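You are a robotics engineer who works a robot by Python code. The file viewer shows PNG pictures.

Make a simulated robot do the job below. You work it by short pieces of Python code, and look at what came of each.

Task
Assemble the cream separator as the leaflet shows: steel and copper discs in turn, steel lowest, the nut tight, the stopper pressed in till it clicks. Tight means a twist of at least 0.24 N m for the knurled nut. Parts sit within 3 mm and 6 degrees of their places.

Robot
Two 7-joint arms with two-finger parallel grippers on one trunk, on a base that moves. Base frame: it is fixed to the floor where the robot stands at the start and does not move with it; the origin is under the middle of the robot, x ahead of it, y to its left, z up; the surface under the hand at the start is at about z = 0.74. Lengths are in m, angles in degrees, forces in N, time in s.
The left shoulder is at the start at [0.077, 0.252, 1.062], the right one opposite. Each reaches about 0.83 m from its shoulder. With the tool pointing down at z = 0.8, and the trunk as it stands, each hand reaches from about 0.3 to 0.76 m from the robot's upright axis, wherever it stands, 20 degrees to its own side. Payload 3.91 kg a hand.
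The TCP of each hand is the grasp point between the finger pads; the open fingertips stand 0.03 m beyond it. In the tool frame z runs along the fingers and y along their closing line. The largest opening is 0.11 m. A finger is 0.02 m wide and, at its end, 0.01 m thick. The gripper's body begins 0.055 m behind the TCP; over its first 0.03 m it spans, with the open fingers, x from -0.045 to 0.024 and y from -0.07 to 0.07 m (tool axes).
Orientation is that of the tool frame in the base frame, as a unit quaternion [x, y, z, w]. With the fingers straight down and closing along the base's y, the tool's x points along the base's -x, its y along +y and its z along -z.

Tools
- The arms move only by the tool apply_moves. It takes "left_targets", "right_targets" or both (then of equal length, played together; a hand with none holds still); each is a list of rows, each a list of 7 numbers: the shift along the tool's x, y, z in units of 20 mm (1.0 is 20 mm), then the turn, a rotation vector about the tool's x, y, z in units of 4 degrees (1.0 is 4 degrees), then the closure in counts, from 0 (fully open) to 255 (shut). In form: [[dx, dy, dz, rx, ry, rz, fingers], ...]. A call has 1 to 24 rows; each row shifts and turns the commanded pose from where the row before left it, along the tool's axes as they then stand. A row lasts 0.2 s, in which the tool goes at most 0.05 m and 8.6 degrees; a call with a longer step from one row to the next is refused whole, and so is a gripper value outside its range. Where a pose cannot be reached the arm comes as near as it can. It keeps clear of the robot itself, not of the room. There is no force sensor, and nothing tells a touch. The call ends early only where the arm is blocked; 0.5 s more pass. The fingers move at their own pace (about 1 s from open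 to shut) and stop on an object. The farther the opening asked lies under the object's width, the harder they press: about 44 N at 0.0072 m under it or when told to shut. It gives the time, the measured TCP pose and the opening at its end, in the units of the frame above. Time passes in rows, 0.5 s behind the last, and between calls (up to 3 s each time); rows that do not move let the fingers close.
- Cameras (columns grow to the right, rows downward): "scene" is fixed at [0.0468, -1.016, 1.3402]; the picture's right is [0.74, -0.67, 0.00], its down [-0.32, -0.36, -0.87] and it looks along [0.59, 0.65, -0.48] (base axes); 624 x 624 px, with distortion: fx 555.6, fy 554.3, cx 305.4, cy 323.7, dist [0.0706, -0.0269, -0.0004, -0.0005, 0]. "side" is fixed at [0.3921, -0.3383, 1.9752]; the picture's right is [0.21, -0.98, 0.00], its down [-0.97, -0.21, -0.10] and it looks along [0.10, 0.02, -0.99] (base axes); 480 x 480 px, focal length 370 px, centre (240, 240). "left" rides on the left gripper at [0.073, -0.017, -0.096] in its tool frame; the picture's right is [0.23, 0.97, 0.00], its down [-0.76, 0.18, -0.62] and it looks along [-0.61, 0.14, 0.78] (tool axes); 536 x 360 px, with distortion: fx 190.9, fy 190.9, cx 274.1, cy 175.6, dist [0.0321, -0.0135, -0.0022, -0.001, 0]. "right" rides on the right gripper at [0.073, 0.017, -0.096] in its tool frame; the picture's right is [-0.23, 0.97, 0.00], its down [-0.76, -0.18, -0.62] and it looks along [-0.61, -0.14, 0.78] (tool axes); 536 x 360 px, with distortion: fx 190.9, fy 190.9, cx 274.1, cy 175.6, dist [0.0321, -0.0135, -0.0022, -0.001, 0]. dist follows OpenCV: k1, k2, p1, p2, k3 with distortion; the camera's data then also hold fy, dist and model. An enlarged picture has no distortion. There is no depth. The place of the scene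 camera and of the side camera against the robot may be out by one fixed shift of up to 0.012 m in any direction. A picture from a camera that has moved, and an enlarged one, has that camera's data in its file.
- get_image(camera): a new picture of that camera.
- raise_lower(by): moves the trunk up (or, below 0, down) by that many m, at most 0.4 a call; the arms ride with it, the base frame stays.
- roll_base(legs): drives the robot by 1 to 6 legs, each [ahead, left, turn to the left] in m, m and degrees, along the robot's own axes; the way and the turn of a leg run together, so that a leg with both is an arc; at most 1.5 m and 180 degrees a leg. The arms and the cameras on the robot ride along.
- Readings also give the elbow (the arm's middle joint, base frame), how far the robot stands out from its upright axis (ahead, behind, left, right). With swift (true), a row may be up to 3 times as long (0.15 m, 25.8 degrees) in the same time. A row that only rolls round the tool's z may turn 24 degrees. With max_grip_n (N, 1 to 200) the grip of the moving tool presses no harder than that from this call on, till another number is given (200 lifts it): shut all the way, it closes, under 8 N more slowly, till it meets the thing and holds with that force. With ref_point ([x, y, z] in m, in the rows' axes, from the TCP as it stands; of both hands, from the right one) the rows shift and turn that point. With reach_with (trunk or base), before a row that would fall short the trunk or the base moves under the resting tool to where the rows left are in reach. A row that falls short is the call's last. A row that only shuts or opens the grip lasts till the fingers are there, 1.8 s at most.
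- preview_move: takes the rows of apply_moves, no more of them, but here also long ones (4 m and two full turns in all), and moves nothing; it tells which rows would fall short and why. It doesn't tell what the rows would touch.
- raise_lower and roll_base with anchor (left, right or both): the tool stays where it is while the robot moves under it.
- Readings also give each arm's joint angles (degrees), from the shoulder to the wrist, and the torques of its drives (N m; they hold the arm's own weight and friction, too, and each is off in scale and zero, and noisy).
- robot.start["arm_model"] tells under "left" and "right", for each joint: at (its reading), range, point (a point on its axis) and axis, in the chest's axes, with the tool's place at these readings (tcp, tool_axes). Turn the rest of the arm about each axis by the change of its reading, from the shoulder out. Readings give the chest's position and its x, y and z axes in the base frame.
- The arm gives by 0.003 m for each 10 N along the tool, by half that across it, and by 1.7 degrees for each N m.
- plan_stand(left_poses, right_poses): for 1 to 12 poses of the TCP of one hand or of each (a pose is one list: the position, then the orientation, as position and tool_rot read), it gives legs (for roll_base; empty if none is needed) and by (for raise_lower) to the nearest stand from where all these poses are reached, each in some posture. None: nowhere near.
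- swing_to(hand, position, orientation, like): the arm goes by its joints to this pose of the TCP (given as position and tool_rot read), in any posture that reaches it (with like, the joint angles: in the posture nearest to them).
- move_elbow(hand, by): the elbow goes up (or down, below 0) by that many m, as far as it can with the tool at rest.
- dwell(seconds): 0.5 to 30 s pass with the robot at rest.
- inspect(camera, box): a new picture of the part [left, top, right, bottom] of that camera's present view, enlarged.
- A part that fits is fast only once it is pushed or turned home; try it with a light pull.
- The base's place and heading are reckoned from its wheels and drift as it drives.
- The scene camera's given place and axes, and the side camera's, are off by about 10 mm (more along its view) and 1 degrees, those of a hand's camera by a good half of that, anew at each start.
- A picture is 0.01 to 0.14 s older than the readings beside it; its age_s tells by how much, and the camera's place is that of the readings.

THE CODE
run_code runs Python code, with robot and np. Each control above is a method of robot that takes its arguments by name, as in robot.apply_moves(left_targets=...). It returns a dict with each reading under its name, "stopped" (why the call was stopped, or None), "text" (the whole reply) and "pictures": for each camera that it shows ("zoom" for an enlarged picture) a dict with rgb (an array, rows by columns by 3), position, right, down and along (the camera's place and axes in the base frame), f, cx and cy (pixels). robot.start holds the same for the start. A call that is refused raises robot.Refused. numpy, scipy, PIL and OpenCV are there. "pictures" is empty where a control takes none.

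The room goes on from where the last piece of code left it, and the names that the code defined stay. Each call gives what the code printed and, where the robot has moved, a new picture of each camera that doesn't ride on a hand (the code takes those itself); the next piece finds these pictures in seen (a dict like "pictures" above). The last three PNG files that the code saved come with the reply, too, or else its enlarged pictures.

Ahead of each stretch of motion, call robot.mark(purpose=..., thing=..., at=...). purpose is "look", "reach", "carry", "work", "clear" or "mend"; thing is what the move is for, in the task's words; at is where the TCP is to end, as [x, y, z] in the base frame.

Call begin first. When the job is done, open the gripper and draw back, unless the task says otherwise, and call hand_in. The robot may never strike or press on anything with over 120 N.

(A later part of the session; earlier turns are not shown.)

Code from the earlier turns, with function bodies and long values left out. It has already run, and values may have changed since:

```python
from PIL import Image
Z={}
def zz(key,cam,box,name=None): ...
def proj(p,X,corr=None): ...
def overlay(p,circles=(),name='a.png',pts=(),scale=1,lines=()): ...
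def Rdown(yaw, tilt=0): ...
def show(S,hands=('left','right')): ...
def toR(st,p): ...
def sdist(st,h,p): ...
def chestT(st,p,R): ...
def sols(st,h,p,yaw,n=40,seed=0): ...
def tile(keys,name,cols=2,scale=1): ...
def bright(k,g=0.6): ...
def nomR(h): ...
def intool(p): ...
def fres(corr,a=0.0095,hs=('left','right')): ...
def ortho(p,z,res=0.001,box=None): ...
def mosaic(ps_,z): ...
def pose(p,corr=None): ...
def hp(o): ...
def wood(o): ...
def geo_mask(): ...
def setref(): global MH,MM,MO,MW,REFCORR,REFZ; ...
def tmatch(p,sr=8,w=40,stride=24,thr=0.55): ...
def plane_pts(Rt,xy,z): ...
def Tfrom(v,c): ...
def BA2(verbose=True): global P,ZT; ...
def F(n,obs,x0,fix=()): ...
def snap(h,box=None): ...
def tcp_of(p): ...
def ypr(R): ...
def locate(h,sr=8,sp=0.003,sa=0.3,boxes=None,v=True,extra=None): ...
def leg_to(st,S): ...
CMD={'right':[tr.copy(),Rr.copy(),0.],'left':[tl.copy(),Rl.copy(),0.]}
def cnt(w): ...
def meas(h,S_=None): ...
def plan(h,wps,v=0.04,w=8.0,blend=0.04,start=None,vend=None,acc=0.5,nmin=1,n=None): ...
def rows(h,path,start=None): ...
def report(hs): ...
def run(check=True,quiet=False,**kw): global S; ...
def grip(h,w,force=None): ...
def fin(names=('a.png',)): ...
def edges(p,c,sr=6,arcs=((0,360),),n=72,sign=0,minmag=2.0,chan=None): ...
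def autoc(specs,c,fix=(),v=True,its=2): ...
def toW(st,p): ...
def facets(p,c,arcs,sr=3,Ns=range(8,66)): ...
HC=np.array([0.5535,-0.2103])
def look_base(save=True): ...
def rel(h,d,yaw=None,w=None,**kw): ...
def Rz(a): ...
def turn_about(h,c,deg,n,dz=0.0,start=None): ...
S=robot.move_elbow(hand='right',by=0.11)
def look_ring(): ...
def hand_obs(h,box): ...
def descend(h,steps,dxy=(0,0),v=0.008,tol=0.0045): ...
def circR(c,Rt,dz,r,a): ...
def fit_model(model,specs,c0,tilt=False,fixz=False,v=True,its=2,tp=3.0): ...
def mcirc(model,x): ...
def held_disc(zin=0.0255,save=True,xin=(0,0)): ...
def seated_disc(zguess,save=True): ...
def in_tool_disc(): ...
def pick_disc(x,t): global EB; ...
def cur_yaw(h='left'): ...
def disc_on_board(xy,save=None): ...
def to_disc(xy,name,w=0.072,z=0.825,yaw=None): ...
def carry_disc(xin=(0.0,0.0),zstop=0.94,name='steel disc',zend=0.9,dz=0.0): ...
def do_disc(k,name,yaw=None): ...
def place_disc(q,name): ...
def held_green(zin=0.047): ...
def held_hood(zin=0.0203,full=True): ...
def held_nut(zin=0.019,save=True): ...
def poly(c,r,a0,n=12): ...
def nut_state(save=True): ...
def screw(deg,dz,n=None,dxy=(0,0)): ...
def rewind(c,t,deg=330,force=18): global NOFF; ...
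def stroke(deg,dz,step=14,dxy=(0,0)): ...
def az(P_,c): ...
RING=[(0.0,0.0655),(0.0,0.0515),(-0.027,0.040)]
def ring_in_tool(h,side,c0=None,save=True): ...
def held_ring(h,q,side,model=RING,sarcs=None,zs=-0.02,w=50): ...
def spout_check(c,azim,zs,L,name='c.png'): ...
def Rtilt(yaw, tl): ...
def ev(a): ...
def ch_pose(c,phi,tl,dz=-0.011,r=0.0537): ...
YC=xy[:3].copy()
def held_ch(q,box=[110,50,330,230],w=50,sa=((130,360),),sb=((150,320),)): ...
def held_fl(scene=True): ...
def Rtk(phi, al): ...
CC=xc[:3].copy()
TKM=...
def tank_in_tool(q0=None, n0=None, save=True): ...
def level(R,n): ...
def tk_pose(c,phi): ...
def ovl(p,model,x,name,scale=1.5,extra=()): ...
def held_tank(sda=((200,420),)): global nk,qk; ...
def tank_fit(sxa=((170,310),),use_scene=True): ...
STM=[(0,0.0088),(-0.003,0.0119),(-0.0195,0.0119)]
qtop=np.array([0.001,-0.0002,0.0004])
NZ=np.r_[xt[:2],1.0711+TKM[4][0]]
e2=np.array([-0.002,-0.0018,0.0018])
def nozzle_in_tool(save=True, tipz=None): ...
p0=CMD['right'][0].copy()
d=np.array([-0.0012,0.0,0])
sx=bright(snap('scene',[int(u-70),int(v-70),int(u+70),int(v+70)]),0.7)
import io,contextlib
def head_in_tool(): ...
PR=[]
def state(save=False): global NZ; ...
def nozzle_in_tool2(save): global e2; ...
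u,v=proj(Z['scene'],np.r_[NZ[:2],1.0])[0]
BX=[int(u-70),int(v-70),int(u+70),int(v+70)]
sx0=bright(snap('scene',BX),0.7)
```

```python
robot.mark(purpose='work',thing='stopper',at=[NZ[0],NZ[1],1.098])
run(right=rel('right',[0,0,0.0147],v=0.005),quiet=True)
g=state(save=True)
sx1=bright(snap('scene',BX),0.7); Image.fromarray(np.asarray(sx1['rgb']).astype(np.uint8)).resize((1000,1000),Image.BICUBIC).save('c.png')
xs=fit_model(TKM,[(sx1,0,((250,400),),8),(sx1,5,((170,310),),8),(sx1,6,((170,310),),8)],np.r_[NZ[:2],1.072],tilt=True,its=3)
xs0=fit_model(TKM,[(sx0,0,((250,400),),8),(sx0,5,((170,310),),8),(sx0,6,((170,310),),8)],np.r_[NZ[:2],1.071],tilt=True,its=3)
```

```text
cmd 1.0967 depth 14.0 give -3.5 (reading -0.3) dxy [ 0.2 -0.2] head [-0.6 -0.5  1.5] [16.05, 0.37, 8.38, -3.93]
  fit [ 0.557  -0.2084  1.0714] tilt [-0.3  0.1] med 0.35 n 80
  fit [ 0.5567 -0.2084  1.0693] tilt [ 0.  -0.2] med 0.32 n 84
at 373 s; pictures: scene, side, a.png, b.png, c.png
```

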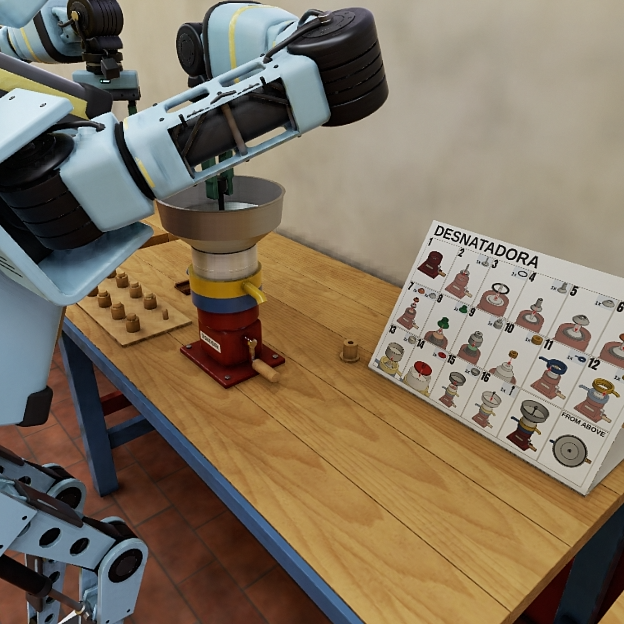

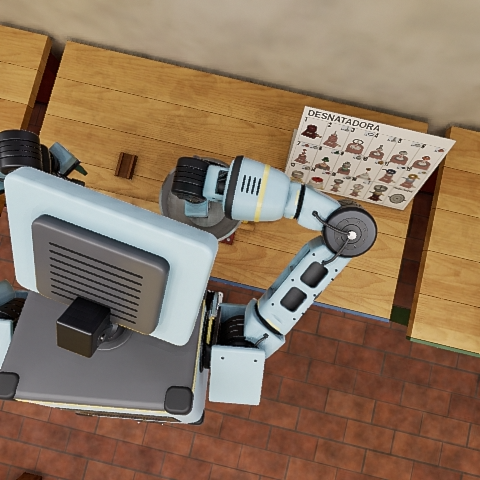

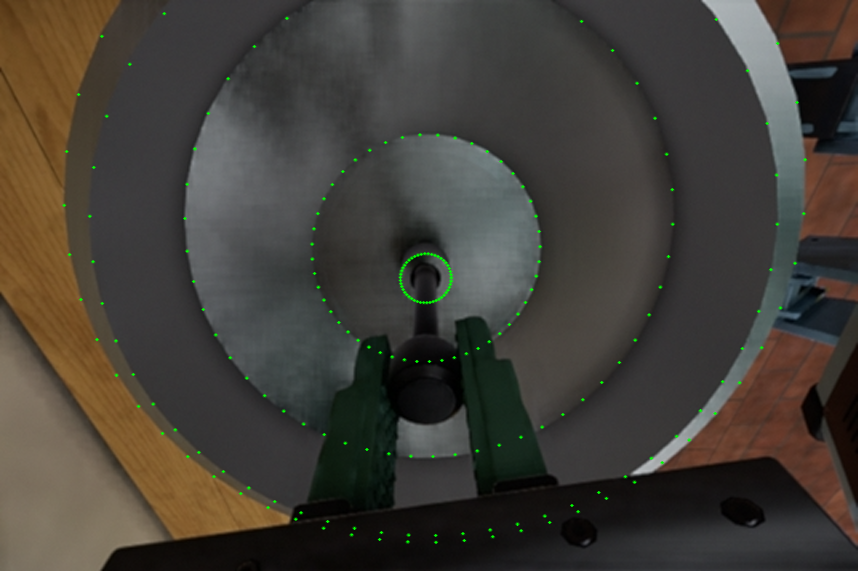

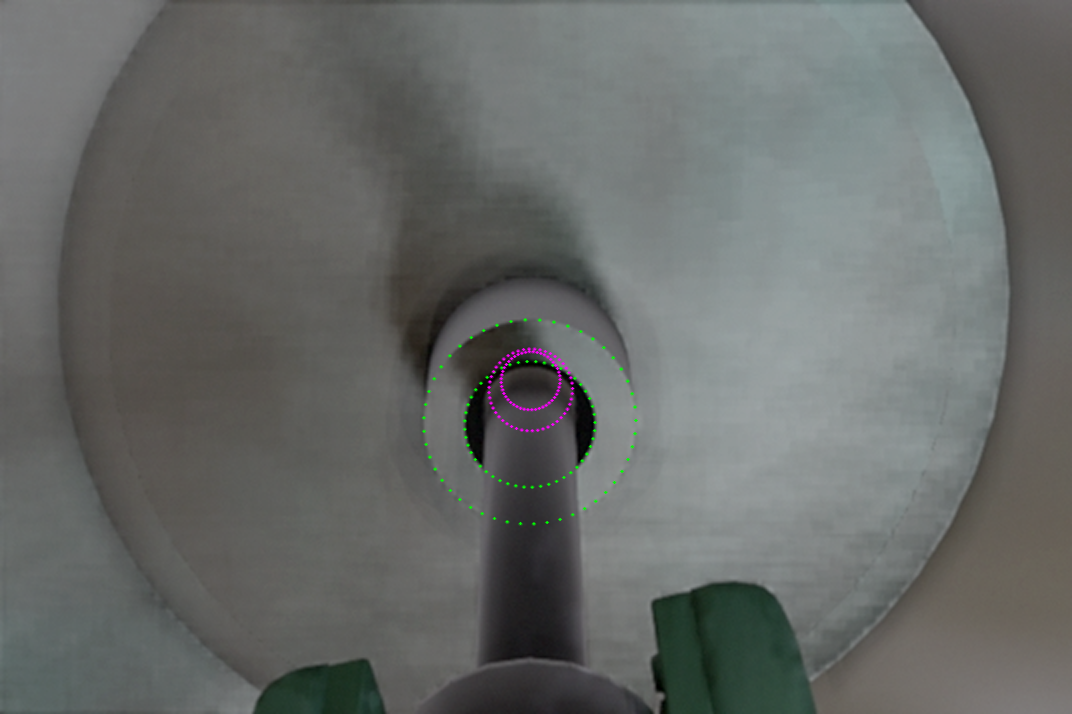

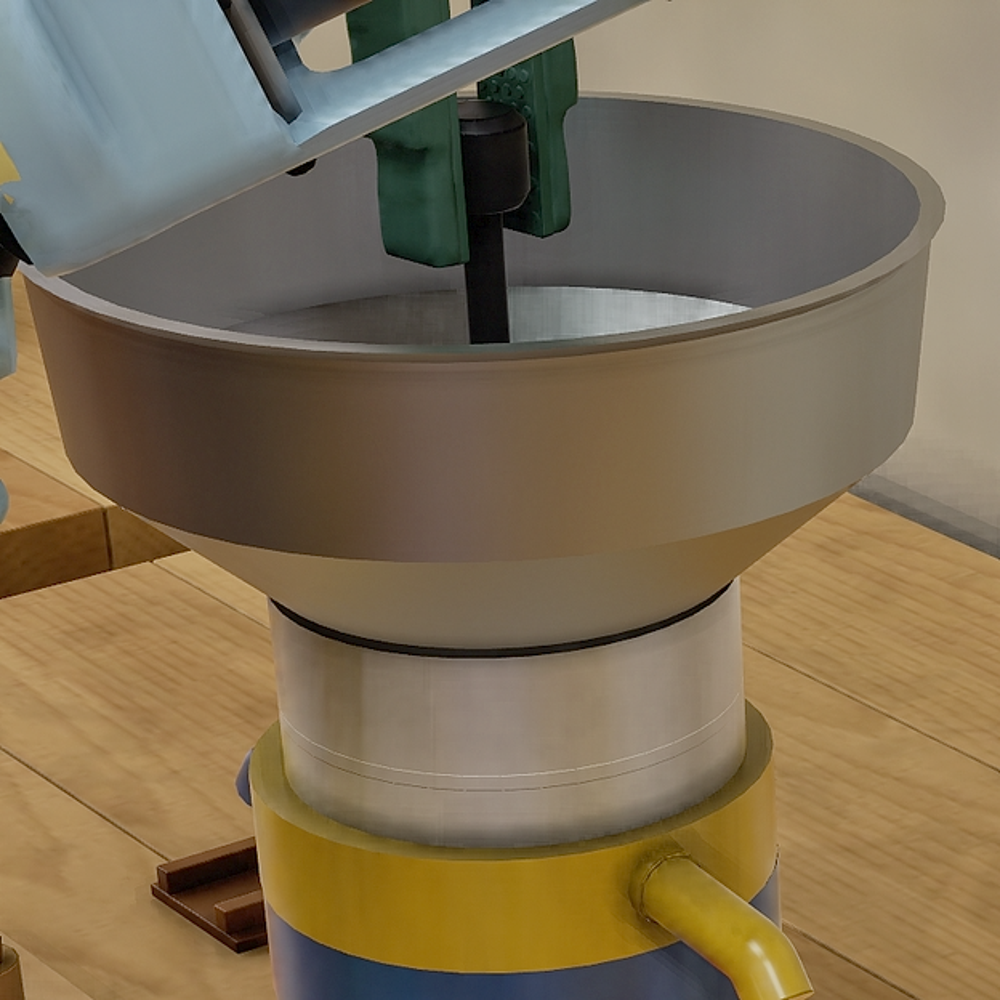

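```python
robot.mark(purpose='work',thing='stopper',at=[NZ[0],NZ[1],1.095])
run(right=rel('right',[-0.0005,0.0005,-0.0045],v=0.004),quiet=True)
g=state(save=False)
sx1=bright(snap('scene',BX),0.7); Image.fromarray(np.asarray(sx1['rgb']).astype(np.uint8)).resize((1000,1000),Image.BICUBIC).save('c.png')
xs=fit_model(TKM,[(sx1,0,((250,400),),8),(sx1,5,((170,310),),8),(sx1,6,((170,310),),8)],np.r_[NZ[:2],1.071],tilt=True,its=3)
```

```text
cmd 1.0922 depth 14.0 give 1.0 (reading 0.8) dxy [ 0.2 -0.2] head [-0.7 -0.6  1.7] [14.35, 0.07, 7.29, -3.47]
  fit [ 0.5562 -0.2081  1.0694] tilt [ 0.  -0.1] med 0.33 n 84
at 374 s; pictures: scene, side, c.png
```

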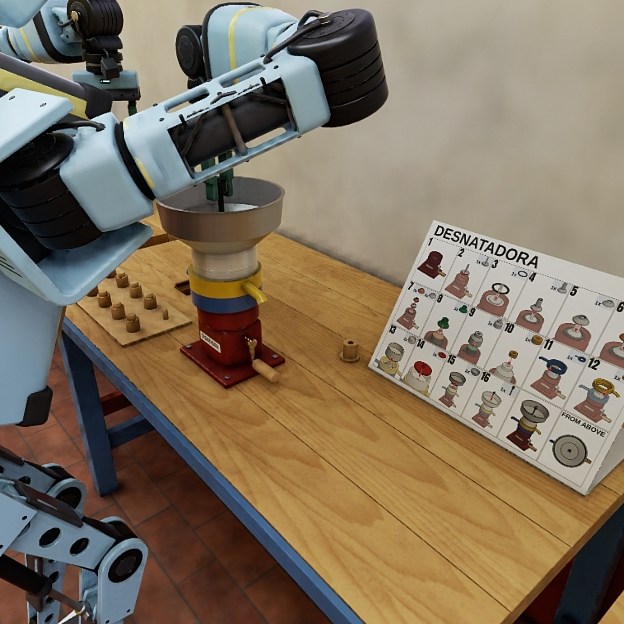

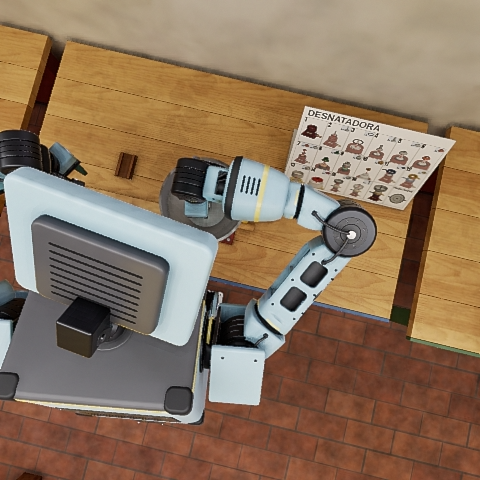

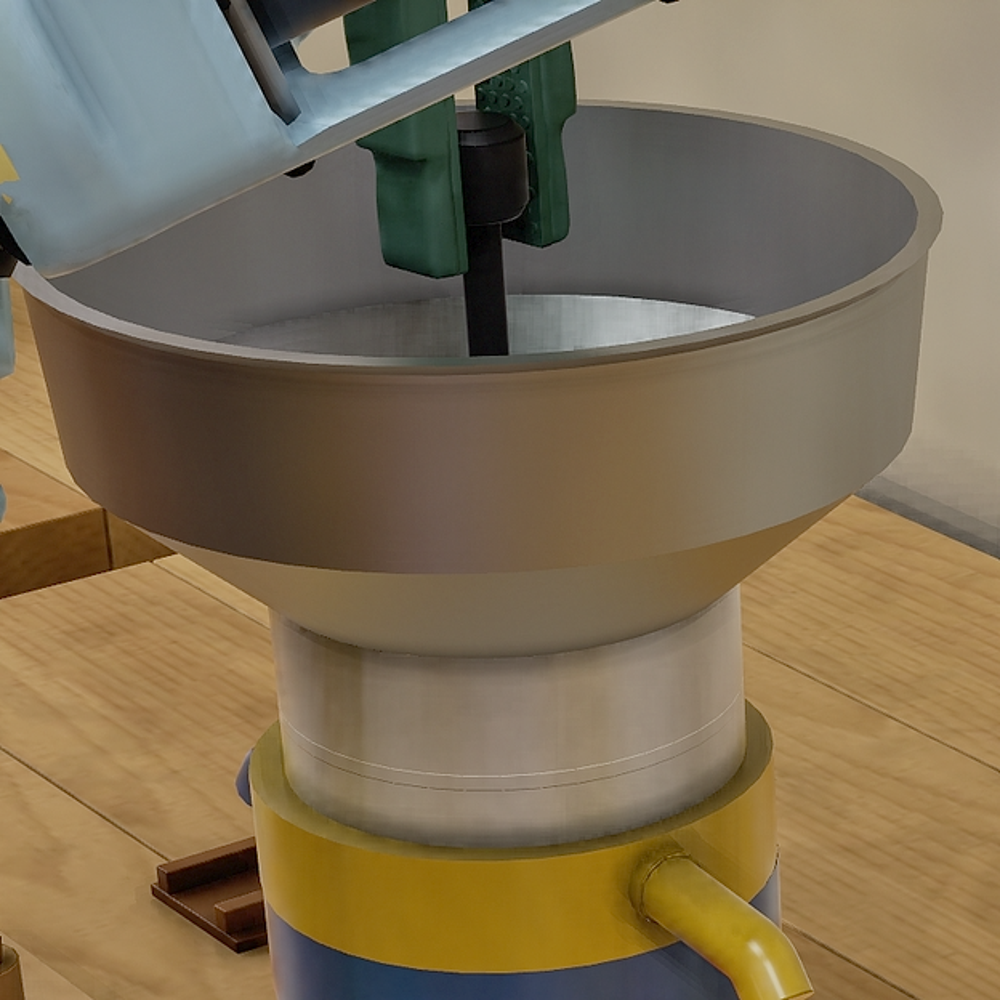

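```python
p0,R0,_=CMD['right']; p0=p0.copy(); pe=np.array([0.69,-0.42,1.18])
robot.mark(purpose='clear',thing='stopper',at=list(pe))
grip('right',0.045)
path=plan('right',[(p0+[0,0,0.085],None,None),(pe,Rdown(100),0.08)],v=0.04,blend=0.035)
print(np.round([p[0] for p in path],3))
run(right=path)
c0=np.r_[CC[:2],1.0711]
u,v=proj(Z['side'],c0)[0]; sd=snap('side',[int(u-55),int(v-55),int(u+55),int(v+55)])
sx=bright(snap('scene',[115,165,345,395]),0.75); sx2=bright(snap('scene',BX),0.7)
a=((220,490),)
x=fit_model(TKM,[(sd,0,a,6),(sd,1,a,6),(sd,2,a,6),(sd,3,((0,360),),6),(sx2,0,((200,400),),6),(sx2,5,((170,310),),6),(sx2,6,((170,310),),6)],c0,tilt=True,its=3)
print('tank-HC',(x[:2]-HC)*1e3)
hs=fit_model(STM,[(sd,1,((0,360),),6),(sx2,1,((150,320),),6),(sx2,2,((150,320),),6)],np.r_[x[:2],1.094],its=3); print('stopper head-tank',(hs[:2]-x[:2])*1e3)
yy=fit_model(RING,[(sx2,0,((130,340),),4)],YC,fixz=True); print('yellow-HC',(yy[:2]-HC)*1e3)
ovl(sd,TKM[:4],x,'a.png',1.6,extra=[[*hs[:2],hs[2]-0.003,0.0119]]); Image.fromarray(np.asarray(sx['rgb']).astype(np.uint8)).resize((1000,1000),Image.BICUBIC).save('b.png')
zz('fin','scene',[495,390,605,500],'c.png')
```

```text
right t 374.4 pos [ 0.5524 -0.2099  1.0922] err mm [-2.1 -2.1  0. ] ypr [100.    0.6   0.1] w 0.0452 q [139.  38. -96. 122. 111. -88.  -9.] el [ 0.53 -0.52  1.28]
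[[ 0.555 -0.208  1.102]
 [ 0.555 -0.208  1.131]
 [ 0.559 -0.215  1.168]
 [ 0.579 -0.246  1.178]
 [ 0.6   -0.278  1.178]
 [ 0.62  -0.311  1.179]
 [ 0.641 -0.344  1.179]
 [ 0.662 -0.376  1.179]
 [ 0.677 -0.4    1.18 ]
 [ 0.687 -0.415  1.18 ]
 [ 0.69  -0.42   1.18 ]]
right t 377.1 pos [ 0.6855 -0.4222  1.1813] err mm [-4.5 -2.2  1.3] ypr [100.    0.3   0. ] w 0.0788 q [ 143.   57.  -94.   92.  107. -109.  -54.] el [ 0.47 -0.61  1.26]
  fit [ 0.5538 -0.2111  1.0709] tilt [0.1 0. ] med 0.19 n 300
tank-HC [ 0.2882 -0.8439]
  fit [ 0.5536 -0.2113  1.0944] tilt [-0. -0.] med 0.18 n 111
stopper head-tank [-0.1841 -0.1283]
  fit [ 0.5531 -0.2099  0.9344] tilt [-0.  0.] med 0.13 n 44
yellow-HC [-0.4279  0.4193]
fin (624, 624, 3) 3177.4 -1065.1 -373.9
at 377 s; pictures: scene, side, a.png, b.png, c.png
```

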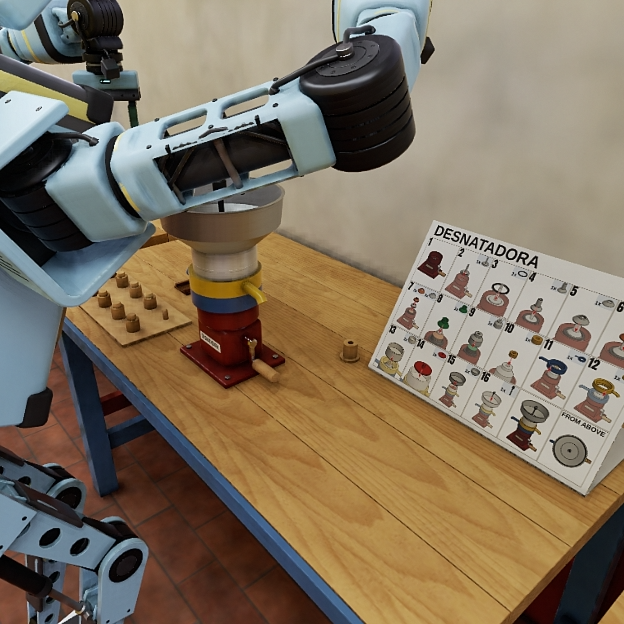

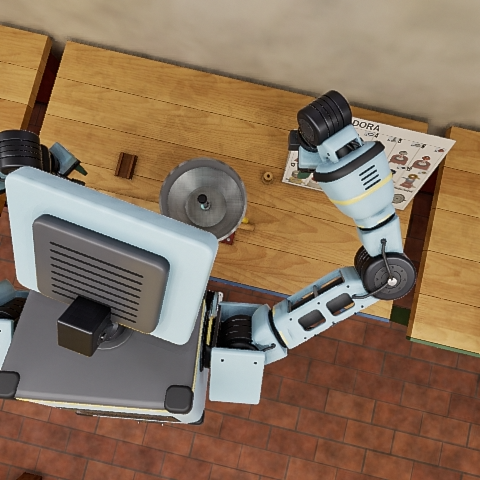

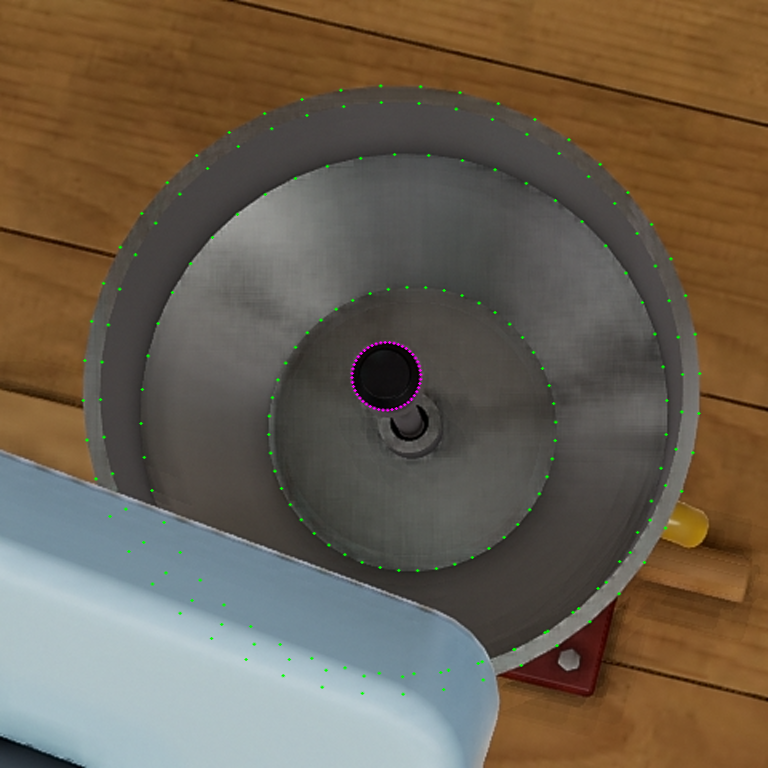

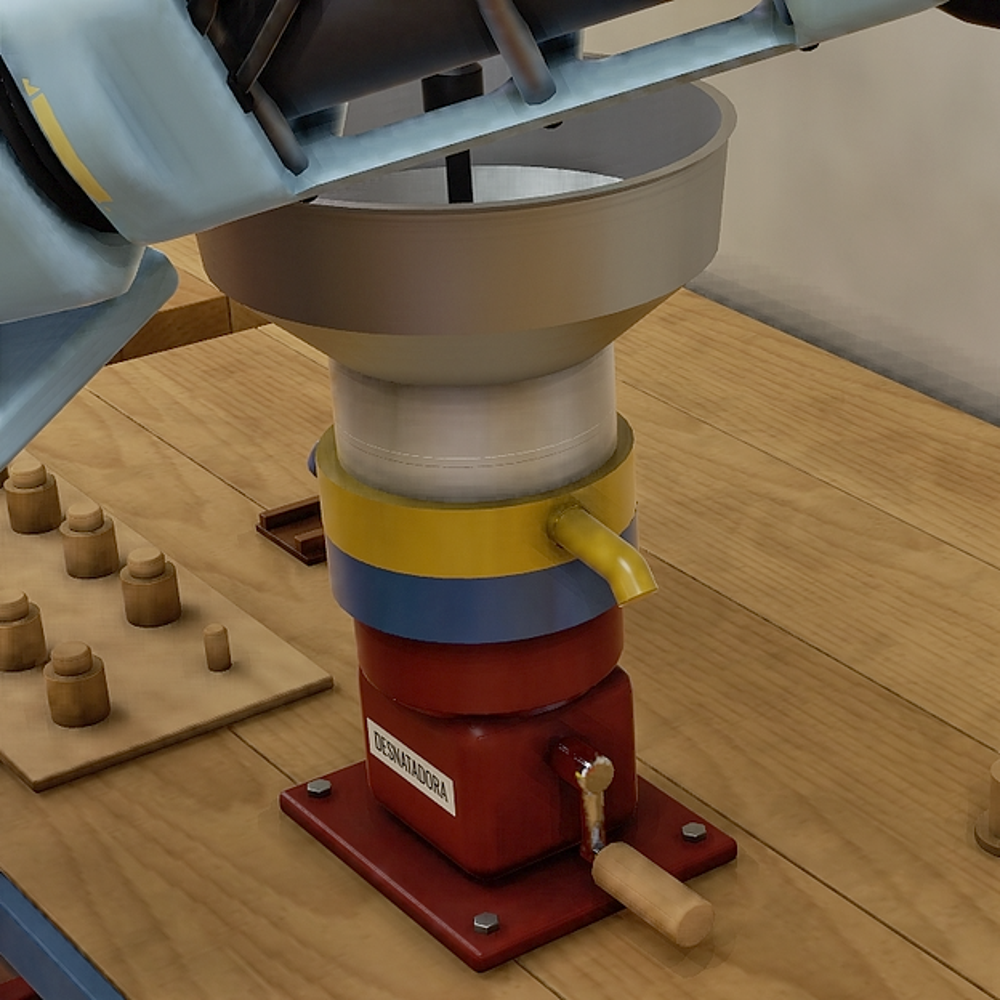

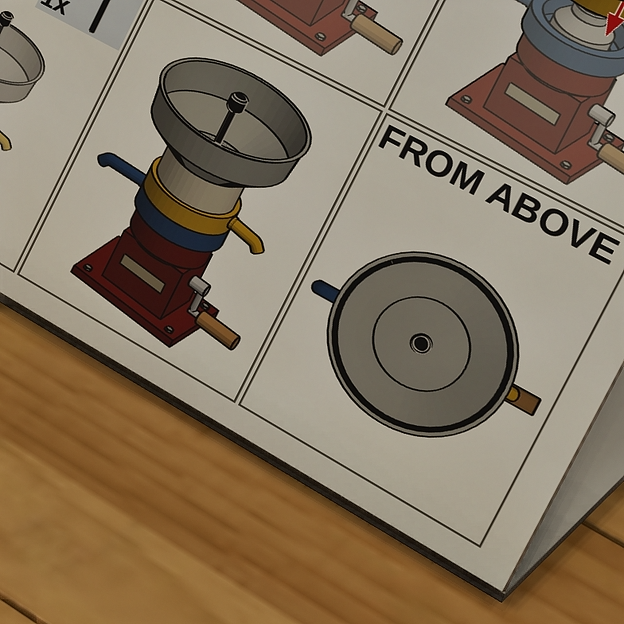

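```python
sdz=snap('side',[225,205,265,245]); sxz=snap('scene',[235,270,285,320])
e=ev(-91); n=ev(-1); c=np.r_[HC,0.918]
overlay(sdz,[],'a.png',scale=1.5,lines=[(c+e*0.066+n*s_,c+e*0.135+n*s_) for s_ in(0.0095,-0.0095)])
T,t,R=locate('left'); pl=snap('left'); pl['T']=T
e=ev(89); n=ev(-1); c=np.r_[HC,0.888]
overlay(pl,[[*HC,0.9045,0.0655]],'b.png',scale=2,lines=[(c+e*0.066+n*s_,c+e*0.15+n*s_) for s_ in(0.0095,-0.0095)])
print(S['left_grip_width'],S['right_grip_width'],S['left_position'],S['right_position'])
```

```text
locate left n 63 med 0.15 d [ 2.3 -2.1 -0.3] [-0.04 -0.05 -0.27] tcpW [0.5228 0.0977 1.131 ] [59.87  0.21  0.2 ] tcpO [0.5227 0.0987 1.1313]
0.0599 0.0788 [0.5245, 0.101, 1.1311] [0.6881, -0.4234, 1.1813]
at 377 s; pictures: a.png, b.png
```

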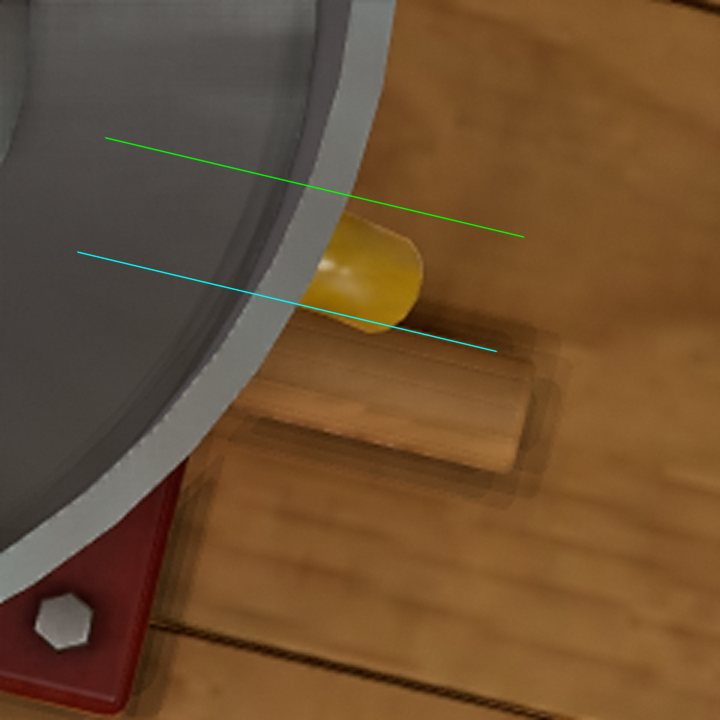

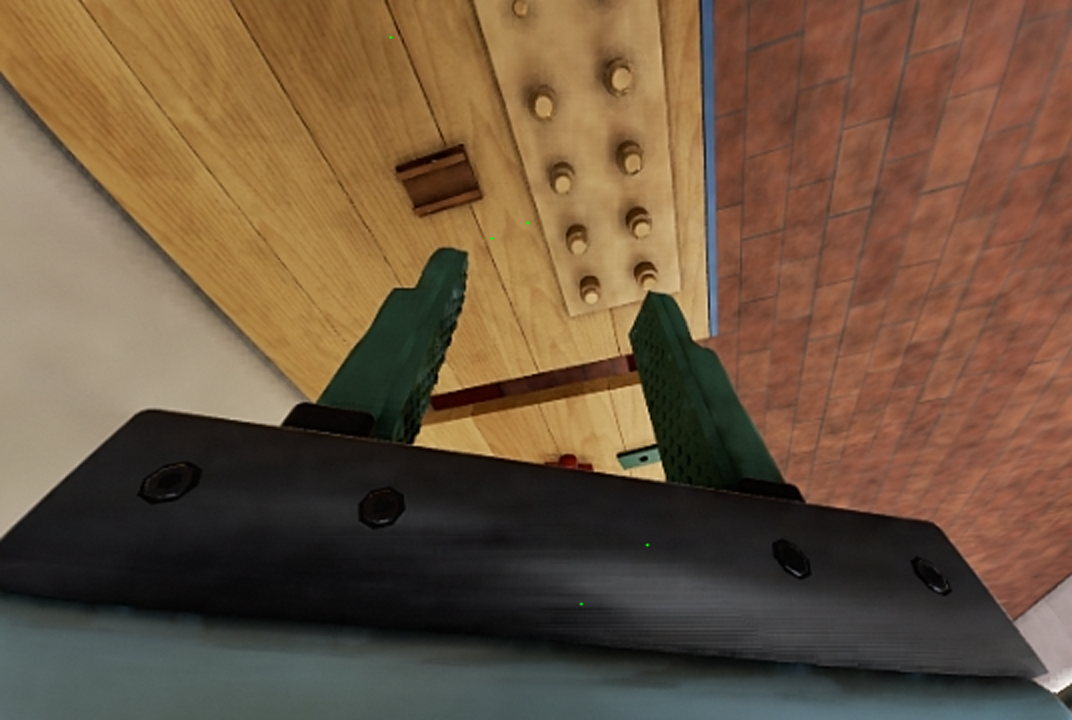

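Request:
hand_in()

```text
Handed in.
```

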